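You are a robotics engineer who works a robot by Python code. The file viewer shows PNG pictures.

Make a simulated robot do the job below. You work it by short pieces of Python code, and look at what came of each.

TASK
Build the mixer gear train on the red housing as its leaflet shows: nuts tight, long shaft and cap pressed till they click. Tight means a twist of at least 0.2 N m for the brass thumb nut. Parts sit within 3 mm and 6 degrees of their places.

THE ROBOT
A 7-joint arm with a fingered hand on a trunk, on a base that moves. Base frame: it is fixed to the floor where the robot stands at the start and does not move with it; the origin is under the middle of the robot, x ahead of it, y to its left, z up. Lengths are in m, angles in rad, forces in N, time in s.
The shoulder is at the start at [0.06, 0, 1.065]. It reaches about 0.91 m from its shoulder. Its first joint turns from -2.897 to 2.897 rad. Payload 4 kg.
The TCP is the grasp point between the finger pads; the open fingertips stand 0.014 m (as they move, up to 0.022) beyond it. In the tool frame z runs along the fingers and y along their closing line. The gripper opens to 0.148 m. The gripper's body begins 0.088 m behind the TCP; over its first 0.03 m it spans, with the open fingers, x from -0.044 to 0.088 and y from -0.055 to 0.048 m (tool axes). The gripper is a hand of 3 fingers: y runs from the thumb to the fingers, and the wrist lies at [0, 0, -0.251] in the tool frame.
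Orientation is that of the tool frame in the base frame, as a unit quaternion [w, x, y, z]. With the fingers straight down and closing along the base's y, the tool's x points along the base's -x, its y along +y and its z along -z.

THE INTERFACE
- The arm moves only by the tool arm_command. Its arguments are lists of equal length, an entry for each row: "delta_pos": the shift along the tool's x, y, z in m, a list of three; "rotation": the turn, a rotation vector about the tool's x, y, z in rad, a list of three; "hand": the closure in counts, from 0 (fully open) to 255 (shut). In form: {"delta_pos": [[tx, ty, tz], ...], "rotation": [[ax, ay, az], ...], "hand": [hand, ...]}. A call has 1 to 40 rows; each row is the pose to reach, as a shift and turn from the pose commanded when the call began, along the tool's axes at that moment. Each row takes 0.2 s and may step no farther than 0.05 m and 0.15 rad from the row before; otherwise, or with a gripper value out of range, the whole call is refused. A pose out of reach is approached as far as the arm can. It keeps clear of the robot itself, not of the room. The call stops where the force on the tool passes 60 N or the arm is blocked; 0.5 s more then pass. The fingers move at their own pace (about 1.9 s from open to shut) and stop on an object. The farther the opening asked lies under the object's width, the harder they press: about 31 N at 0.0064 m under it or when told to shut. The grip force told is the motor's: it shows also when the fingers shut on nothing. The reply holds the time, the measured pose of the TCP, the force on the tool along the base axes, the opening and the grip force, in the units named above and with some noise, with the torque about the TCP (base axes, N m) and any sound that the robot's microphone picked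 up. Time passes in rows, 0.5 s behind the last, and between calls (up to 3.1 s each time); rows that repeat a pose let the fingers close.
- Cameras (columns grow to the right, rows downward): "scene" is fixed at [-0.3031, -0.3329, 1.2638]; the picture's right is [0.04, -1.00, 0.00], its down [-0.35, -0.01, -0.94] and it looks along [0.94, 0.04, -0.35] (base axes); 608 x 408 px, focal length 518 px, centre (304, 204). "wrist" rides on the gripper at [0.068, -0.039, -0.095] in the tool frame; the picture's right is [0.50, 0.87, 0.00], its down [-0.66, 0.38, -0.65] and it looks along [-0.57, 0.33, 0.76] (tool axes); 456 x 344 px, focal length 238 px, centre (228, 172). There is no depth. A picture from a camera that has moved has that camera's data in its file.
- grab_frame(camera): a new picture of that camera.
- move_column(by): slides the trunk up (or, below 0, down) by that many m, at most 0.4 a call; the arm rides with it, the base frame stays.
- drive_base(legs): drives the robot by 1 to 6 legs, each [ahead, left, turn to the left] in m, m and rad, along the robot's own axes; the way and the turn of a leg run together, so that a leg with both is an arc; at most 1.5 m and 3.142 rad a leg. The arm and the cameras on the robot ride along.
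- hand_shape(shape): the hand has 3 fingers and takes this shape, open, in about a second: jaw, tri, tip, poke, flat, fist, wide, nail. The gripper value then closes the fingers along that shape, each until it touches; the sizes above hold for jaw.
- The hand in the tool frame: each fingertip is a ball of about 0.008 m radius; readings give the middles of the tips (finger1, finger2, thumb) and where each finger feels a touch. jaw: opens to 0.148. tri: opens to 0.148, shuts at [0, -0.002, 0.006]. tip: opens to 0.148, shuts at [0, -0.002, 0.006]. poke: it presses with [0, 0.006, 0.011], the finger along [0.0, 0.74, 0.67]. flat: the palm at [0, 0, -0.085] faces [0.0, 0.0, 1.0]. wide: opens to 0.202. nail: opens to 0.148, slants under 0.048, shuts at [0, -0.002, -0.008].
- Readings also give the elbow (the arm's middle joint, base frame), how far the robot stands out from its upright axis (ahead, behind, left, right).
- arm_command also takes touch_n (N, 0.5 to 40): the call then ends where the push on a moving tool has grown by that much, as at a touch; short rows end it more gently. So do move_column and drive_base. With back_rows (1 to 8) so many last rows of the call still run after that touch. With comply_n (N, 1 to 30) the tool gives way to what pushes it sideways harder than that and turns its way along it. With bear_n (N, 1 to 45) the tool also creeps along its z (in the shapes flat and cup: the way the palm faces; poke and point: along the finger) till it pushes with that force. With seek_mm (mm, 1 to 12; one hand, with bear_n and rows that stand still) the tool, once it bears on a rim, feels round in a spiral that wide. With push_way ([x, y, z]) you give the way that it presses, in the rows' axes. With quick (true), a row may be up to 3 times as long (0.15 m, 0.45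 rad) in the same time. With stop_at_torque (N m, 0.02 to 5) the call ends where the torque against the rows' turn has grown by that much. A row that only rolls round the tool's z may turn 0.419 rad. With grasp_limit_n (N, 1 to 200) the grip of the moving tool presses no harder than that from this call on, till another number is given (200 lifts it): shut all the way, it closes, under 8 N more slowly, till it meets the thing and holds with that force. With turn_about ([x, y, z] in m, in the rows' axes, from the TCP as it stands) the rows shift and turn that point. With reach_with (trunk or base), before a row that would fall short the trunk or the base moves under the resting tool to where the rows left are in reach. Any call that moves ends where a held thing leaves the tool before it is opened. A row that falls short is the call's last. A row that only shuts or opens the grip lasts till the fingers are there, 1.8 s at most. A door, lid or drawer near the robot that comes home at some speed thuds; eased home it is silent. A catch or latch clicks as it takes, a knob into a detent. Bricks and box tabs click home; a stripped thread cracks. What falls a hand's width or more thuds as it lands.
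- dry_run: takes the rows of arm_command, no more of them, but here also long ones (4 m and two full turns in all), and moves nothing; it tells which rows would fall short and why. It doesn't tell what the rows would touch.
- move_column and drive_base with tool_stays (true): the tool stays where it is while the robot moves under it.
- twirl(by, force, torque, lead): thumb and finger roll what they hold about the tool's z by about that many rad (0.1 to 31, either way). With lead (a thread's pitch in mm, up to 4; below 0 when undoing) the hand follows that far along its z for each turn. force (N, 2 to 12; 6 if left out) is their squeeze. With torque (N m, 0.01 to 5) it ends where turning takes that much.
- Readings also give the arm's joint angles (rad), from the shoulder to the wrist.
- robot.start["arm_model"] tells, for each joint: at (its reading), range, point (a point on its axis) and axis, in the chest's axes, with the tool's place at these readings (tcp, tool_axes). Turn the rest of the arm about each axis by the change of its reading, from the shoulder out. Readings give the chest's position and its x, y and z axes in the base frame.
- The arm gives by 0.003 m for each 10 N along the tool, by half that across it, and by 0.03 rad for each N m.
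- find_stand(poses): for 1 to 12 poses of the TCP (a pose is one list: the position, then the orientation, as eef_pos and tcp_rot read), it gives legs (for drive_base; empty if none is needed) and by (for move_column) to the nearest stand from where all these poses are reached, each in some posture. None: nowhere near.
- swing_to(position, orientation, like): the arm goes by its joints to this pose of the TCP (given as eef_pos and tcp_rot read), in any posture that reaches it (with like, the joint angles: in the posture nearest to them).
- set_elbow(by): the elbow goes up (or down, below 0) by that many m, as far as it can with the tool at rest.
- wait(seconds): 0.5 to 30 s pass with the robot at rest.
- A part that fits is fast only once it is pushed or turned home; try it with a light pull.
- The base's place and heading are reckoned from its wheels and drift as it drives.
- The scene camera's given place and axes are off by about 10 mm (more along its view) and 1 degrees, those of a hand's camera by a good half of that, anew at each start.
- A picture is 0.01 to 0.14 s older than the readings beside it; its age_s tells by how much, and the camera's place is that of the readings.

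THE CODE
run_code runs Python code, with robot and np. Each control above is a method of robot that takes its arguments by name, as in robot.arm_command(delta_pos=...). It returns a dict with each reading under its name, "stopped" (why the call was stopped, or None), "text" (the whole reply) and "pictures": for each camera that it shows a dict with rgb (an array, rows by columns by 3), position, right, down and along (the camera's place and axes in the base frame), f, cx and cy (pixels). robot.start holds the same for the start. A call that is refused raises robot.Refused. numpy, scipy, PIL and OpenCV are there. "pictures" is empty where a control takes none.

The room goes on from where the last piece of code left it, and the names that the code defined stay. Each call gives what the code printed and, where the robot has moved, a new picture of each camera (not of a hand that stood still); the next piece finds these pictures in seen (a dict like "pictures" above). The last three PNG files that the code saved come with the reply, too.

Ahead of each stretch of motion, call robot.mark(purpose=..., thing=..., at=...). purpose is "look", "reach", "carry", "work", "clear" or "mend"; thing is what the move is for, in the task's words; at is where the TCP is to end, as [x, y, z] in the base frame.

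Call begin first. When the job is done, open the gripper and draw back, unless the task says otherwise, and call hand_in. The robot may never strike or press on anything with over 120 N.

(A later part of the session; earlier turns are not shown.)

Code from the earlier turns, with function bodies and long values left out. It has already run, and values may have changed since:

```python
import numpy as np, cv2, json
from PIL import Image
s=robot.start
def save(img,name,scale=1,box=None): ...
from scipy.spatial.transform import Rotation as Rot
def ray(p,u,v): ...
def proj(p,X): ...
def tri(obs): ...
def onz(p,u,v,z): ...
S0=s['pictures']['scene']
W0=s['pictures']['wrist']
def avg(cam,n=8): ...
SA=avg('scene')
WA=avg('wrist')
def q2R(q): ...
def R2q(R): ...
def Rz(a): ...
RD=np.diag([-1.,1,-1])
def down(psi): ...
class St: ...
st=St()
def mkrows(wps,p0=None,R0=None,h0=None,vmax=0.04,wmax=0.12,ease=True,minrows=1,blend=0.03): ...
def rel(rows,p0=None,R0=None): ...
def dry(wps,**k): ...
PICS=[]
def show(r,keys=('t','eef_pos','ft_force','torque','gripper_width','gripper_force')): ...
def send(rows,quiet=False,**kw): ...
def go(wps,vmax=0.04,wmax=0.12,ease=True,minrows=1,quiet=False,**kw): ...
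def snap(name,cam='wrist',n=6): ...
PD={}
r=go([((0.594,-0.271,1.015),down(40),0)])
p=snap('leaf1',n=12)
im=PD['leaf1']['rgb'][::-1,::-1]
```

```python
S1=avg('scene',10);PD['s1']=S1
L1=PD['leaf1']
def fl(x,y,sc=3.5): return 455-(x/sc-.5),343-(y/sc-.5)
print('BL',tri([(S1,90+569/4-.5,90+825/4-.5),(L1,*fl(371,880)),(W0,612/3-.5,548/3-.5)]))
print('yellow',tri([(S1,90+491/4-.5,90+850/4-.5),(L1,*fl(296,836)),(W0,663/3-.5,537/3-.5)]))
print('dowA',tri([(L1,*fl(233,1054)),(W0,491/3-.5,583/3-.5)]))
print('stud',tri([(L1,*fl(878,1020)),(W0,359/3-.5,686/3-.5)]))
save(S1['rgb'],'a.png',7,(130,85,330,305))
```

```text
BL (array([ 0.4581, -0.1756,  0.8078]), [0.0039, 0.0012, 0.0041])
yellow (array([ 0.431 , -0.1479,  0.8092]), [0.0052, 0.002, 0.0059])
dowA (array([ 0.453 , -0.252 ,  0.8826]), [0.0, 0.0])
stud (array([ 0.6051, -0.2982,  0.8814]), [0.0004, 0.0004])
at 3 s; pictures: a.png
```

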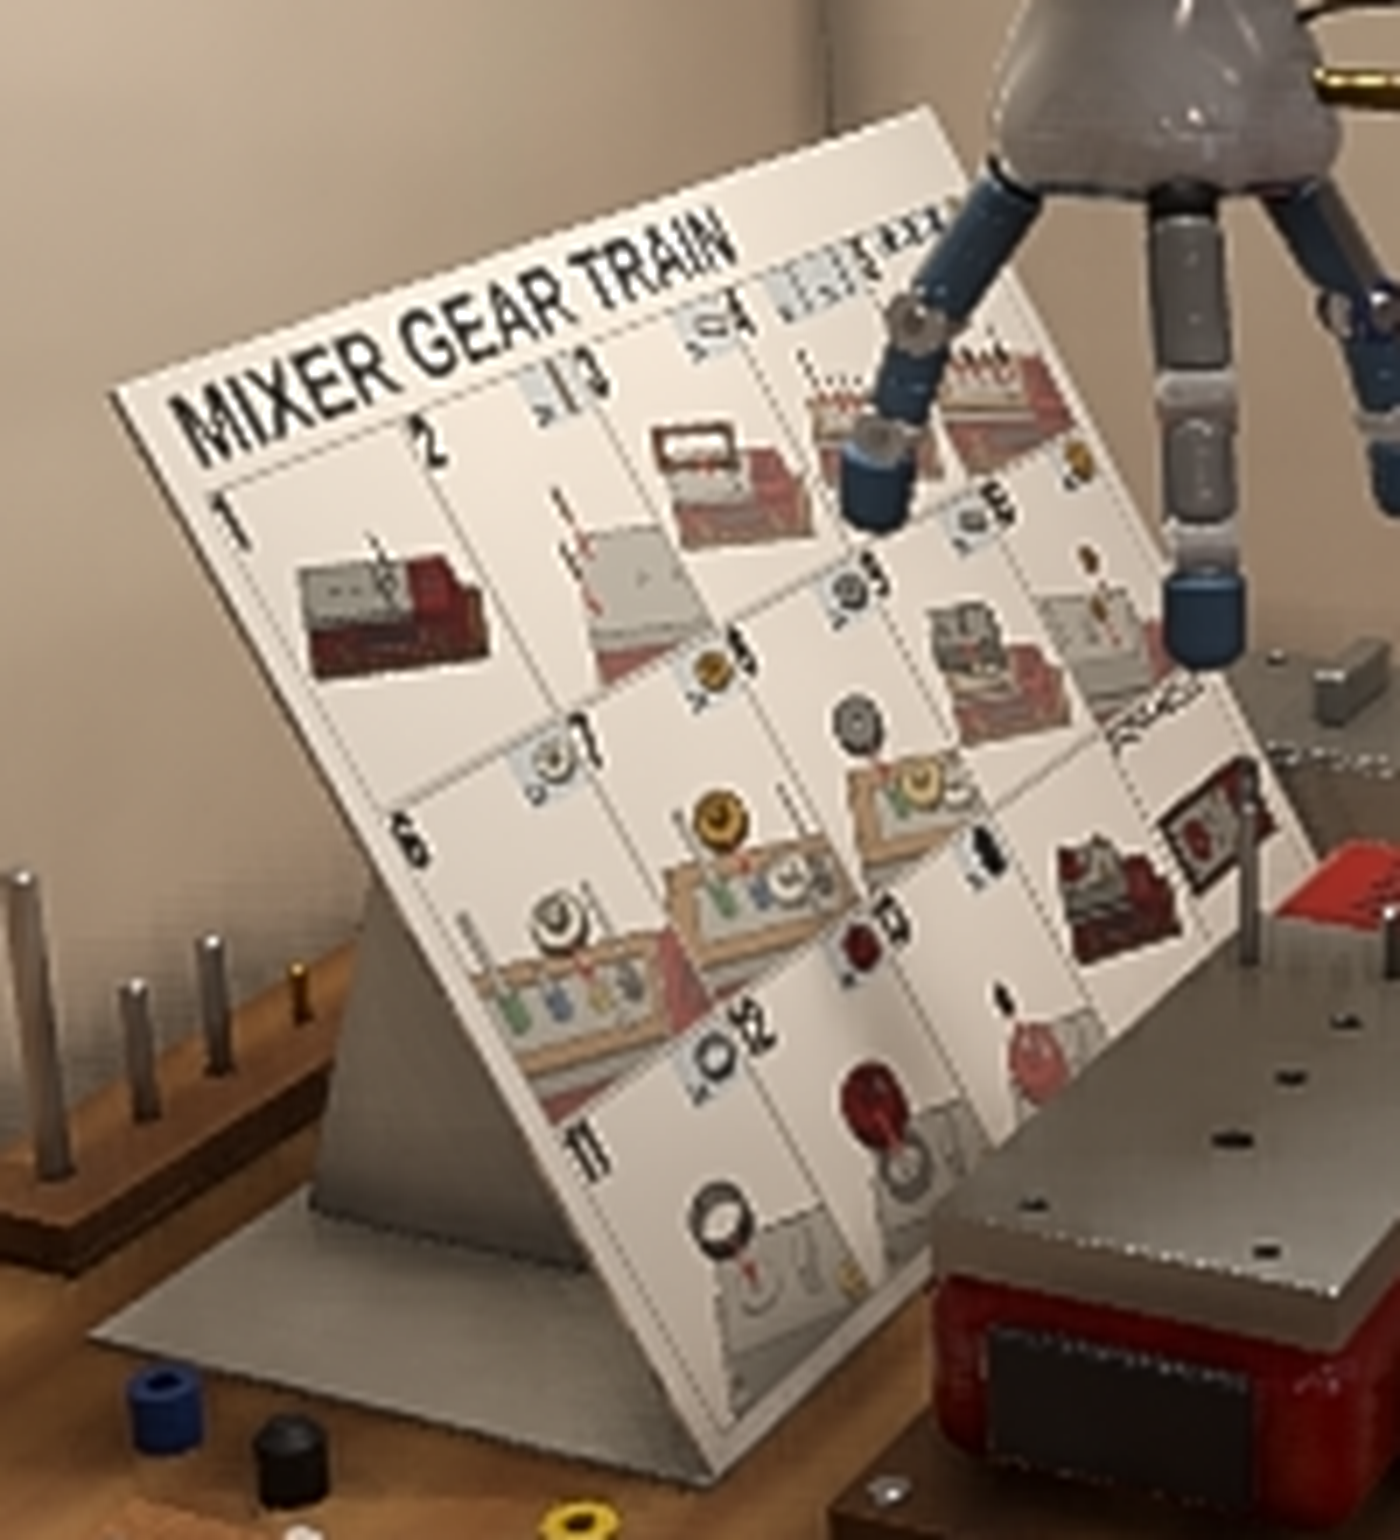

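```python
TH=np.radians(-20.3);U=np.array([np.cos(TH),np.sin(TH),0]);V=np.array([-np.sin(TH),np.cos(TH),0]);Z=np.array([0,0,1.])
BL=np.array([0.458,-0.176,0.806])
def onplane(p,u,v,P0,n):
    o,d=ray(p,u,v);return o+d*((P0-o)@n)/(d@n)
up=V*0.5+Z*0.866;nrm=np.cross(U,up)
for nm,(x,y) in {'gBL':(394,865),'g12':(590,645),'g23':(831,372),'g34top':(1138,32),'g12top':(533,36),'g45bot':(1270,863),'g34mid':(1100,372)}.items():
    X=onplane(L1,*fl(x,y),BL,nrm);print(nm,X,(X-BL)@U,(X-BL)@up)
# nominal hand-eye from the pictures' data
def handeye(p):
    R=p['R'];Rc=np.stack([p['right'],p['down'],p['along']],1);return R.T@(p['position']-p['eef']),R.T@Rc
for n in ['w0','leaf1']: print(handeye(PD[n]))
TC,RC=handeye(PD['w0'])
def simcam(p,R):
    Rc=R@RC;return dict(position=np.array(p)+R@TC,right=Rc[:,0],down=Rc[:,1],along=Rc[:,2],f=237.5,cx=228,cy=172)
def tilt(psi,t,az=None):
    az=psi+30 if az is None else az
    ax=np.array([np.sin(np.radians(az)),-np.cos(np.radians(az)),0])
    return Rot.from_rotvec(ax*np.radians(t)).as_matrix()@down(psi)
def simview(p,R):
    c=simcam(p,R);im=(L1['rgb']*0.6).astype(np.uint8).copy();im=cv2.resize(im,None,fx=1.5,fy=1.5)
    for i in range(5):
        for j in range(3):
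            Q=[BL+U*(0.006+0.0755*(i+a))+up*(0.006+0.086*(j+b)) for a,b in [(0,0),(1,0),(1,1),(0,1)]]
            cv2.polylines(im,[(proj(c,Q)*1.5).astype(np.int32)],True,(0,255,0) if i>=3 else (255,0,0),1)
    return im[::-1,::-1]
c=[((0.62,-0.22,1.07),tilt(0,10)),((0.63,-0.23,1.05),tilt(10,10)),((0.64,-0.22,1.09),tilt(20,10,0)),((0.65,-0.25,1.05),tilt(25,12,0))]
ims=[simview(*x) for x in c];save(np.vstack([np.hstack(ims[:2]),np.hstack(ims[2:])]),'a.png')
for x in c: dry([(*x,0)])
```

```text
gBL [ 0.4696 -0.1755  0.8137] 0.010665292480063742 0.008925082314364388
g12 [ 0.5594 -0.1619  0.8899] 0.09019532494748217 0.09688226765072246
g23 [ 0.6489 -0.1479  0.9663] 0.16929654551606904 0.18509573012840025
g34top [ 0.7386 -0.1349  1.0414] 0.2488675181487206 0.27182297389573506
g12top [ 0.5885 -0.0798  1.0407] 0.08902278316609297 0.2710280916175044
g45bot [ 0.7717 -0.2856  0.8164] 0.3322498652927942 0.0120381249471493
g34mid [ 0.724  -0.1756  0.9664] 0.24934685159764997 0.18524322323167583
(array([ 0.0666, -0.0391, -0.0927]), array([[ 0.501 , -0.6559, -0.5646],
       [ 0.8654,  0.379 ,  0.3278],
       [-0.0009, -0.6529,  0.7574]]))
(array([ 0.0686, -0.0387, -0.0944]), array([[ 0.4997, -0.6557, -0.5659],
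       [ 0.8662,  0.3794,  0.3252],
       [ 0.0015, -0.6528,  0.7577]]))
every row is in reach
fingertips at the last pose, as now bent (base frame): [[0.55, -0.179, 1.056], [0.691, -0.18, 1.078], [0.621, -0.302, 1.056]]
every row is in reach
fingertips at the last pose, as now bent (base frame): [[0.554, -0.202, 1.036], [0.692, -0.178, 1.058], [0.645, -0.31, 1.036]]
every row is in reach
fingertips at the last pose, as now bent (base frame): [[0.561, -0.207, 1.069], [0.693, -0.158, 1.092], [0.668, -0.298, 1.088]]
every row is in reach
fingertips at the last pose, as now bent (base frame): [[0.571, -0.244, 1.026], [0.697, -0.184, 1.053], [0.685, -0.325, 1.051]]
at 3 s; pictures: scene, wrist, a.png
```

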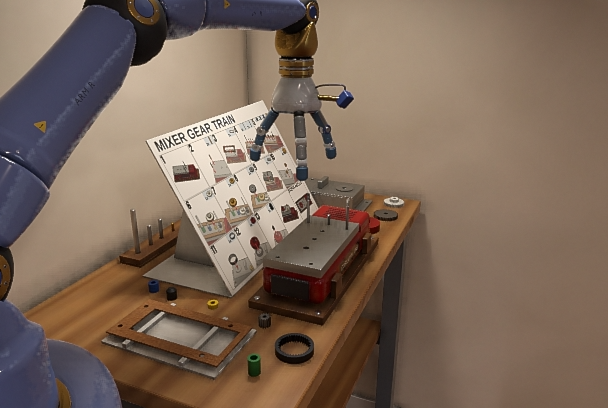

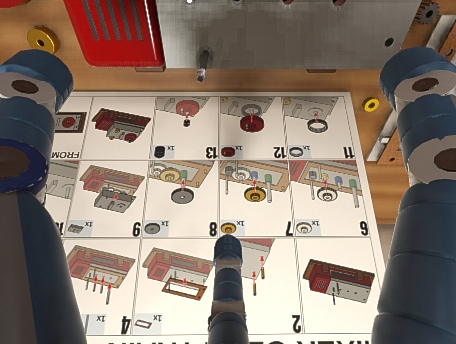

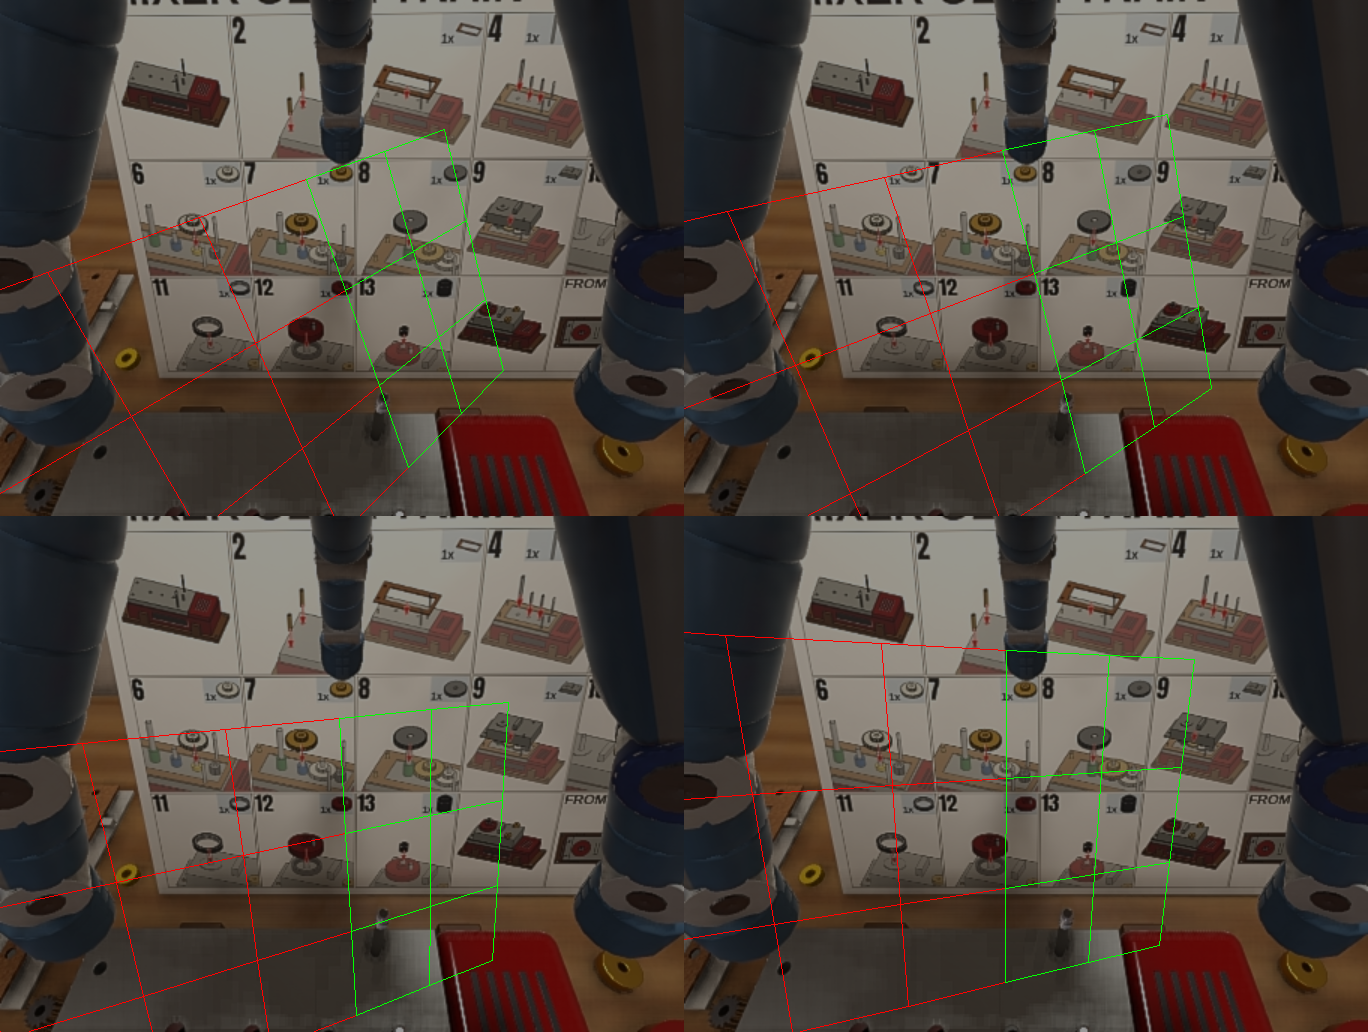

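```python
robot.mark(purpose='look',thing='leaflet',at=[0.655,-0.235,1.06])
r=go([((0.655,-0.235,1.06),tilt(24,12,0),0)])
p=snap('leaf2',n=12);print(handeye(p),r['elbow'],r['joint angles'])
save(p['rgb'][::-1,::-1],'a.png',3.5)
save(p['rgb'][::-1,::-1],'b.png',9,(205,90,375,250))
```

```text
stopped: None | t=4.6 eef_pos=[0.6549, -0.2371, 1.0587] ft_force=[-0.8, 0.5, -0.8] torque=[-0.01, 0.05, 0.0] gripper_width=0.1478 gripper_force=0.2
   > joints allow a turn about the tool's z of: [5.76, -0.524]
   cmd-meas mm [0.1 2.1 1.3] rot deg [ 0.0754 -0.0197 -0.3748]
(array([ 0.0672, -0.0389, -0.0942]), array([[ 0.498 , -0.6582, -0.5647],
       [ 0.8672,  0.3775,  0.3247],
       [-0.0005, -0.6513,  0.7587]])) [0.3258, -0.0686, 1.2628] [0.185, 0.855, -0.592, 0.777, 0.552, 1.426, -2.587]
at 5 s; pictures: scene, wrist, a.png, b.png
```

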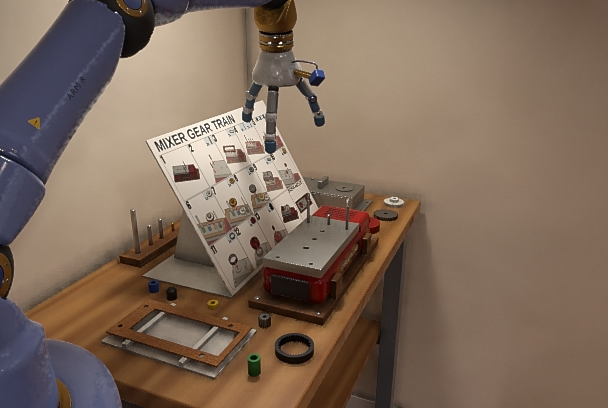

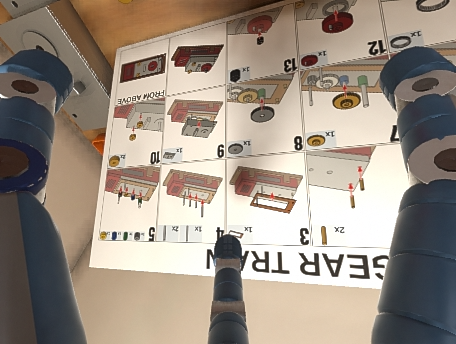

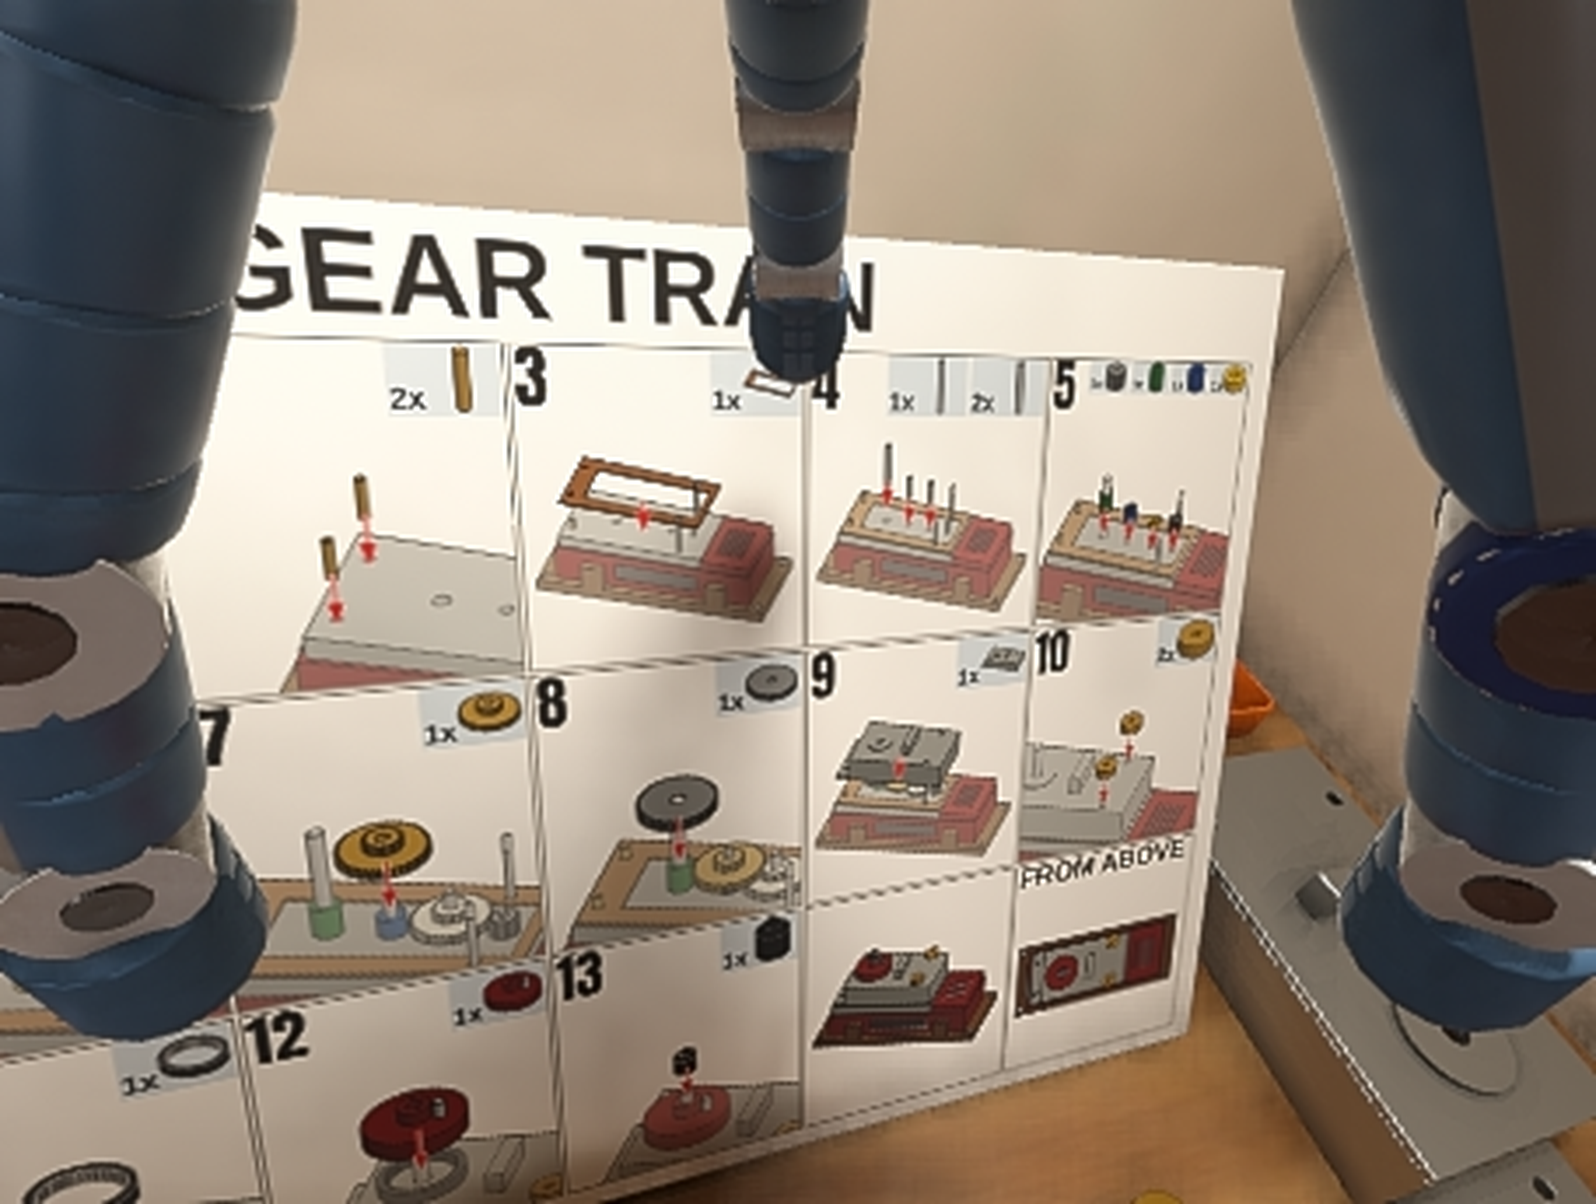

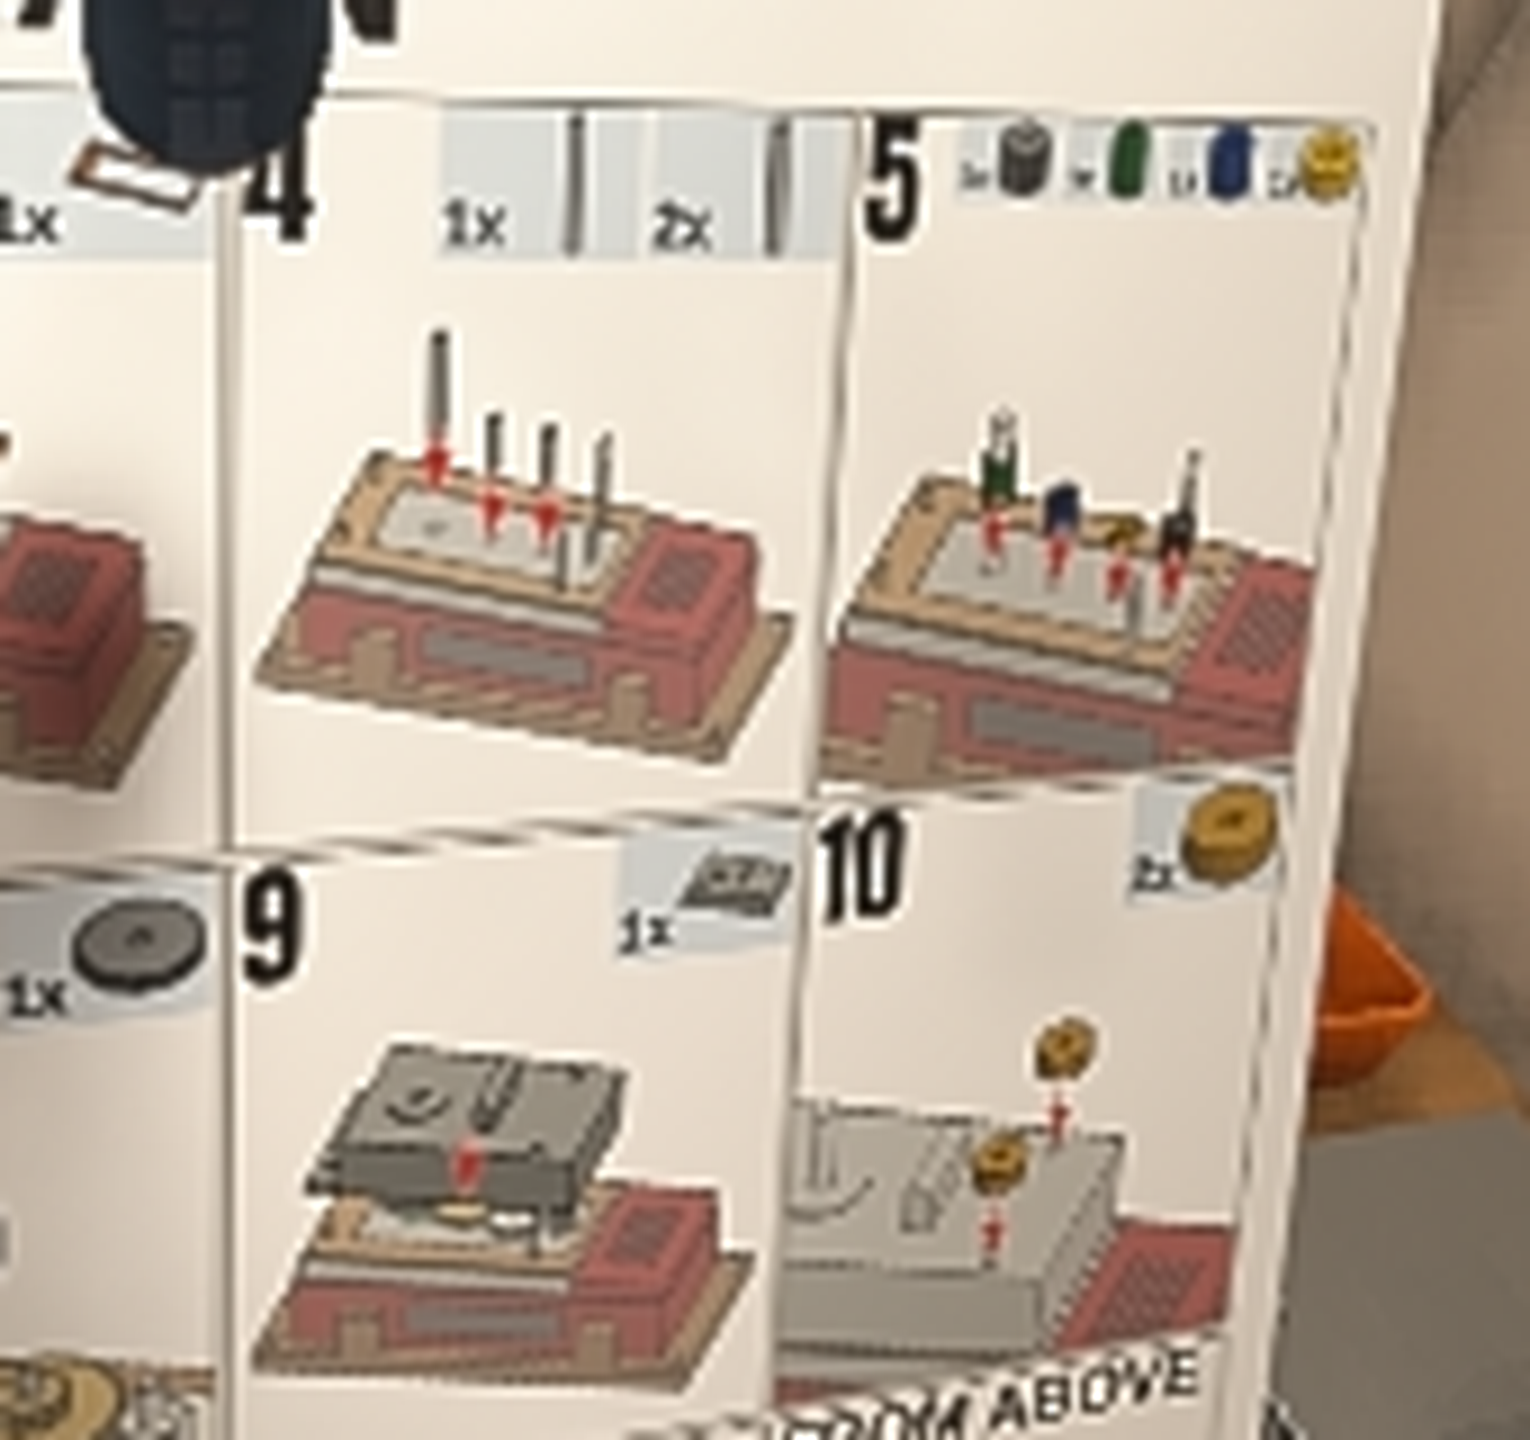

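```python
ps=[robot.grab_frame(camera='wrist')['pictures']['wrist'] for i in range(4)]
for q in ps: print(repr(q['position']),q['along'],q['age_s'])
for n in ['w0','leaf1','leaf2']:
    p=PD[n];Rc=np.stack([p['right'],p['down'],p['along']],1)
    print(n,'cam in cmd frame',p['cmd'][1].T@(p['position']-p['cmd'][0]), np.degrees(Rot.from_matrix(p['cmd'][1].T@Rc@RC.T).as_rotvec()), p['tips'])
def zoom(p,box,name,sc=6,marks=None,grid=10,gain=1.0):
    x0,y0,x1,y1=box
    im=np.clip(p['rgb'][y0:y1,x0:x1].astype(np.float32)*gain,0,255)
    im=np.clip(cv2.resize(im,None,fx=sc,fy=sc,interpolation=cv2.INTER_CUBIC),0,255).astype(np.uint8).copy()
    if grid:
        for x in range((x0//grid+1)*grid,x1,grid):
            X=int((x-x0+.5)*sc);cv2.line(im,(X,0),(X,7),(0,255,255),1);cv2.putText(im,str(x),(X-12,20),0,0.4,(0,255,255),1)
        for y in range((y0//grid+1)*grid,y1,grid):
            Y=int((y-y0+.5)*sc);cv2.line(im,(0,Y),(7,Y),(0,255,255),1);cv2.putText(im,str(y),(9,Y+4),0,0.4,(0,255,255),1)
    for m in (marks or []):
        m=np.asarray(m,float);Q=(m.reshape(-1,2)-[x0-.5,y0-.5])*sc
        if m.ndim==1: cv2.drawMarker(im,tuple(int(round(a)) for a in Q[0]),(0,255,0),cv2.MARKER_CROSS,9,1)
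        else: cv2.polylines(im,[np.round(Q*8).astype(np.int32)],False,(0,255,0),1,cv2.LINE_AA,3)
    if name: Image.fromarray(im).save(name)
    return im
zoom(PD['w0'],(55,75,320,300),'a.png',6)
zoom(PD['leaf1'],(0,0,456,344),'b.png',3,grid=20)
```

```text
array([ 0.5912, -0.3003,  1.1415]) [ 0.5295  0.5289 -0.6632] 0.117
array([ 0.5912, -0.3003,  1.1415]) [ 0.5295  0.5289 -0.6632] 0.117
array([ 0.5912, -0.3003,  1.1415]) [ 0.5295  0.5289 -0.6632] 0.117
array([ 0.5912, -0.3003,  1.1415]) [ 0.5295  0.5289 -0.6632] 0.117
w0 cam in cmd frame [ 0.0666 -0.0391 -0.0927] [ 0. -0. -0.] [[0.0708, 0.0415, 0.0063], [-0.0713, 0.0409, 0.0058], [-0.0001, -0.0814, 0.0061]]
leaf1 cam in cmd frame [ 0.0687 -0.0396 -0.0944] [-0.1267 -0.0299 -0.0434] [[0.0708, 0.0415, 0.0063], [-0.0713, 0.0409, 0.0058], [-0.0001, -0.0814, 0.0061]]
leaf2 cam in cmd frame [ 0.0681 -0.0412 -0.093 ] [ 0.0662  0.1022 -0.1759] [[0.0708, 0.0415, 0.0063], [-0.0713, 0.0409, 0.0058], [-0.0001, -0.0814, 0.0061]]
at 5 s; pictures: a.png, b.png
```

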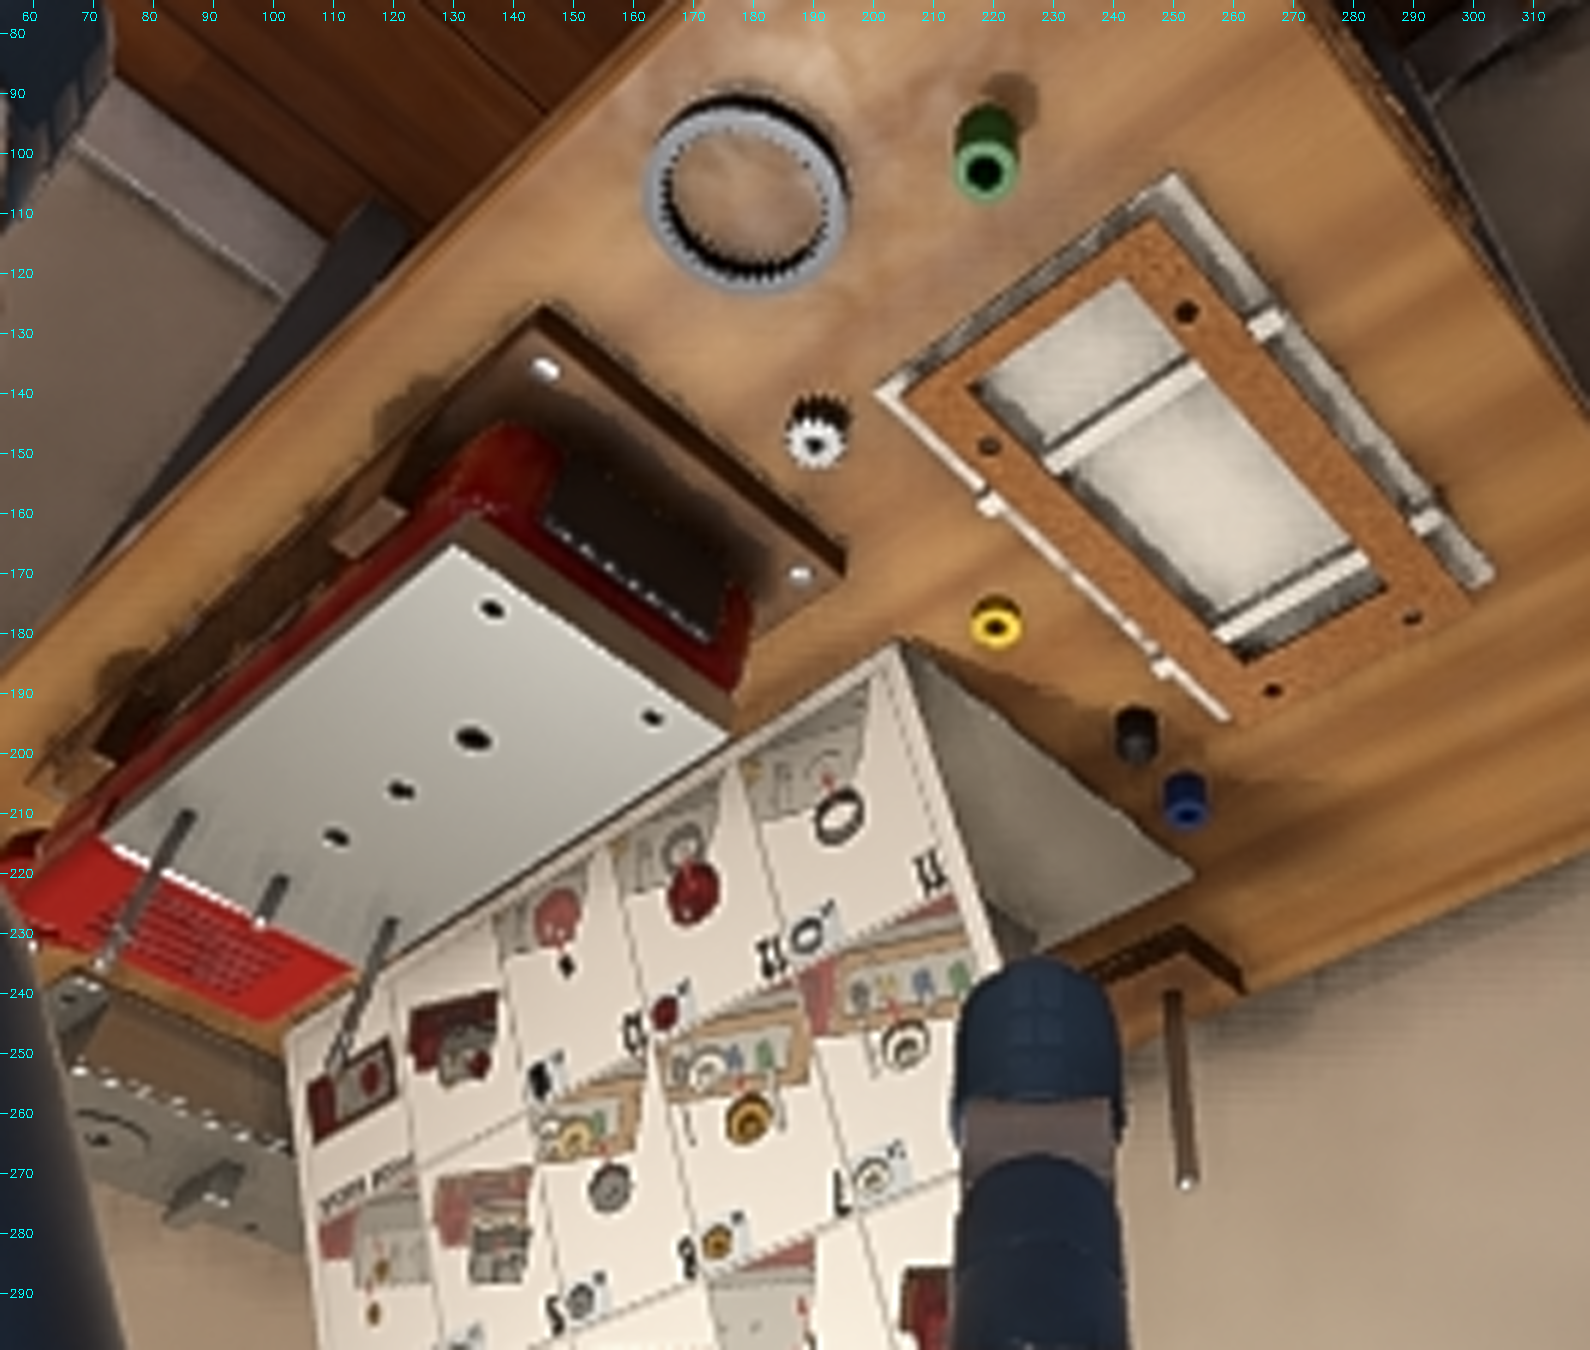

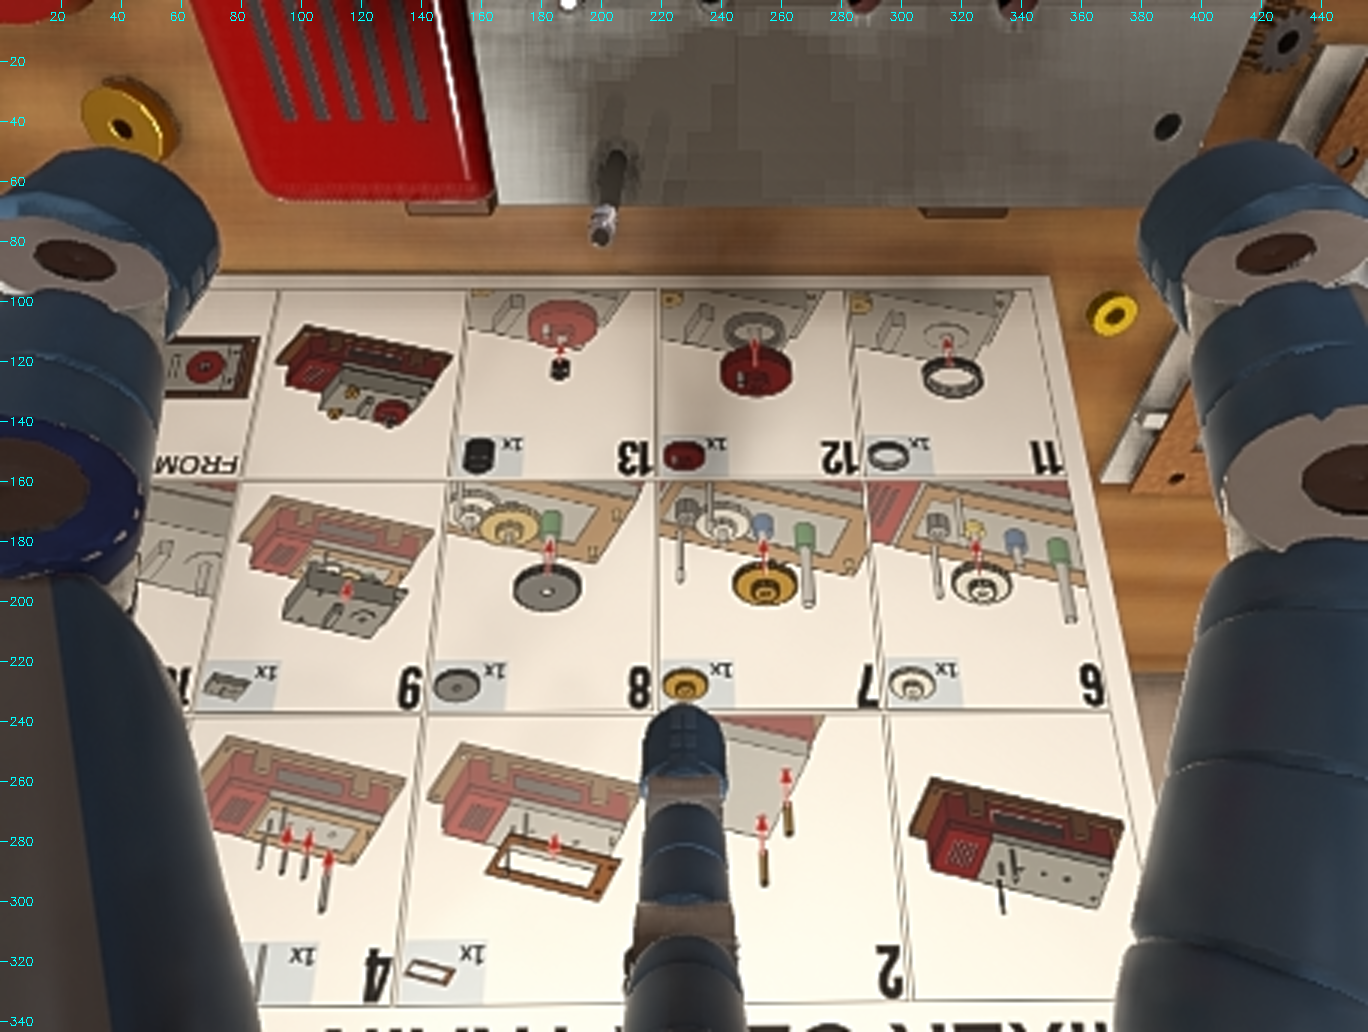

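```python
from scipy.optimize import least_squares
from scipy import ndimage as ndi
CAL=dict(he=np.zeros(6),sc=np.zeros(6))
def cam(p,cal=None):
    cal=cal or CAL
    Rc=np.stack([p['right'],p['down'],p['along']],1);u_,_,v_=np.linalg.svd(Rc);Rc=u_@v_
    e=cal['sc'] if p['f']>400 else cal['he']
    pos=np.array(p['position'])+Rc@e[:3];Rc=Rc@Rot.from_rotvec(e[3:6]).as_matrix()
    if 'dp' in p: pos=pos+p['dp'][:3];Rc=Rot.from_rotvec(p['dp'][3:]).as_matrix()@Rc
    return dict(position=pos,right=Rc[:,0],down=Rc[:,1],along=Rc[:,2],f=p['f'],cx=p['cx']-.5,cy=p['cy']-.5,rgb=p['rgb'])
def C(n): return cam(PD[n])
def blob(p,u,v,r=4,dark=True):
    g=p['rgb'].mean(2)
    for it in range(3):
        x0,y0=int(round(u)),int(round(v));k=int(r+3)
        yy,xx=np.mgrid[y0-k:y0+k+1,x0-k:x0+k+1];G=g[np.clip(yy,0,g.shape[0]-1),np.clip(xx,0,g.shape[1]-1)];d=np.hypot(xx-u,yy-v)
        bg=np.median(G[(d>r)&(d<r+2)]);w=(bg-G) if dark else (G-bg)
        w=w*(d<=r);w=np.clip(w-0.2*w.max(),0,0.6*w.max())
        u,v=(w*xx).sum()/w.sum(),(w*yy).sum()/w.sum()
    return u,v
def rect(c,P0,A,B,ra,rb,res):
    a=np.arange(ra[0],ra[1],res);b=np.arange(rb[1],rb[0],-res)
    X=P0+a[None,:,None]*A+b[:,None,None]*B
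    q=proj(c,X).astype(np.float32)
    return cv2.remap(c['rgb'].astype(np.float32),q[...,0],q[...,1],cv2.INTER_CUBIC,borderMode=cv2.BORDER_CONSTANT),X,q
ims=[rect(C(n),BL,U,up,(-0.01,0.43),(-0.01,0.32),0.0006)[0] for n in ['leaf1','leaf2','w0','s1']]
save(np.clip(np.vstack([np.hstack(ims[:2]),np.hstack(ims[2:])]),0,255),'a.png')
zoom(PD['s1'],(95,180,410,385),'b.png',5)
```

```text
at 5 s; pictures: a.png, b.png
```

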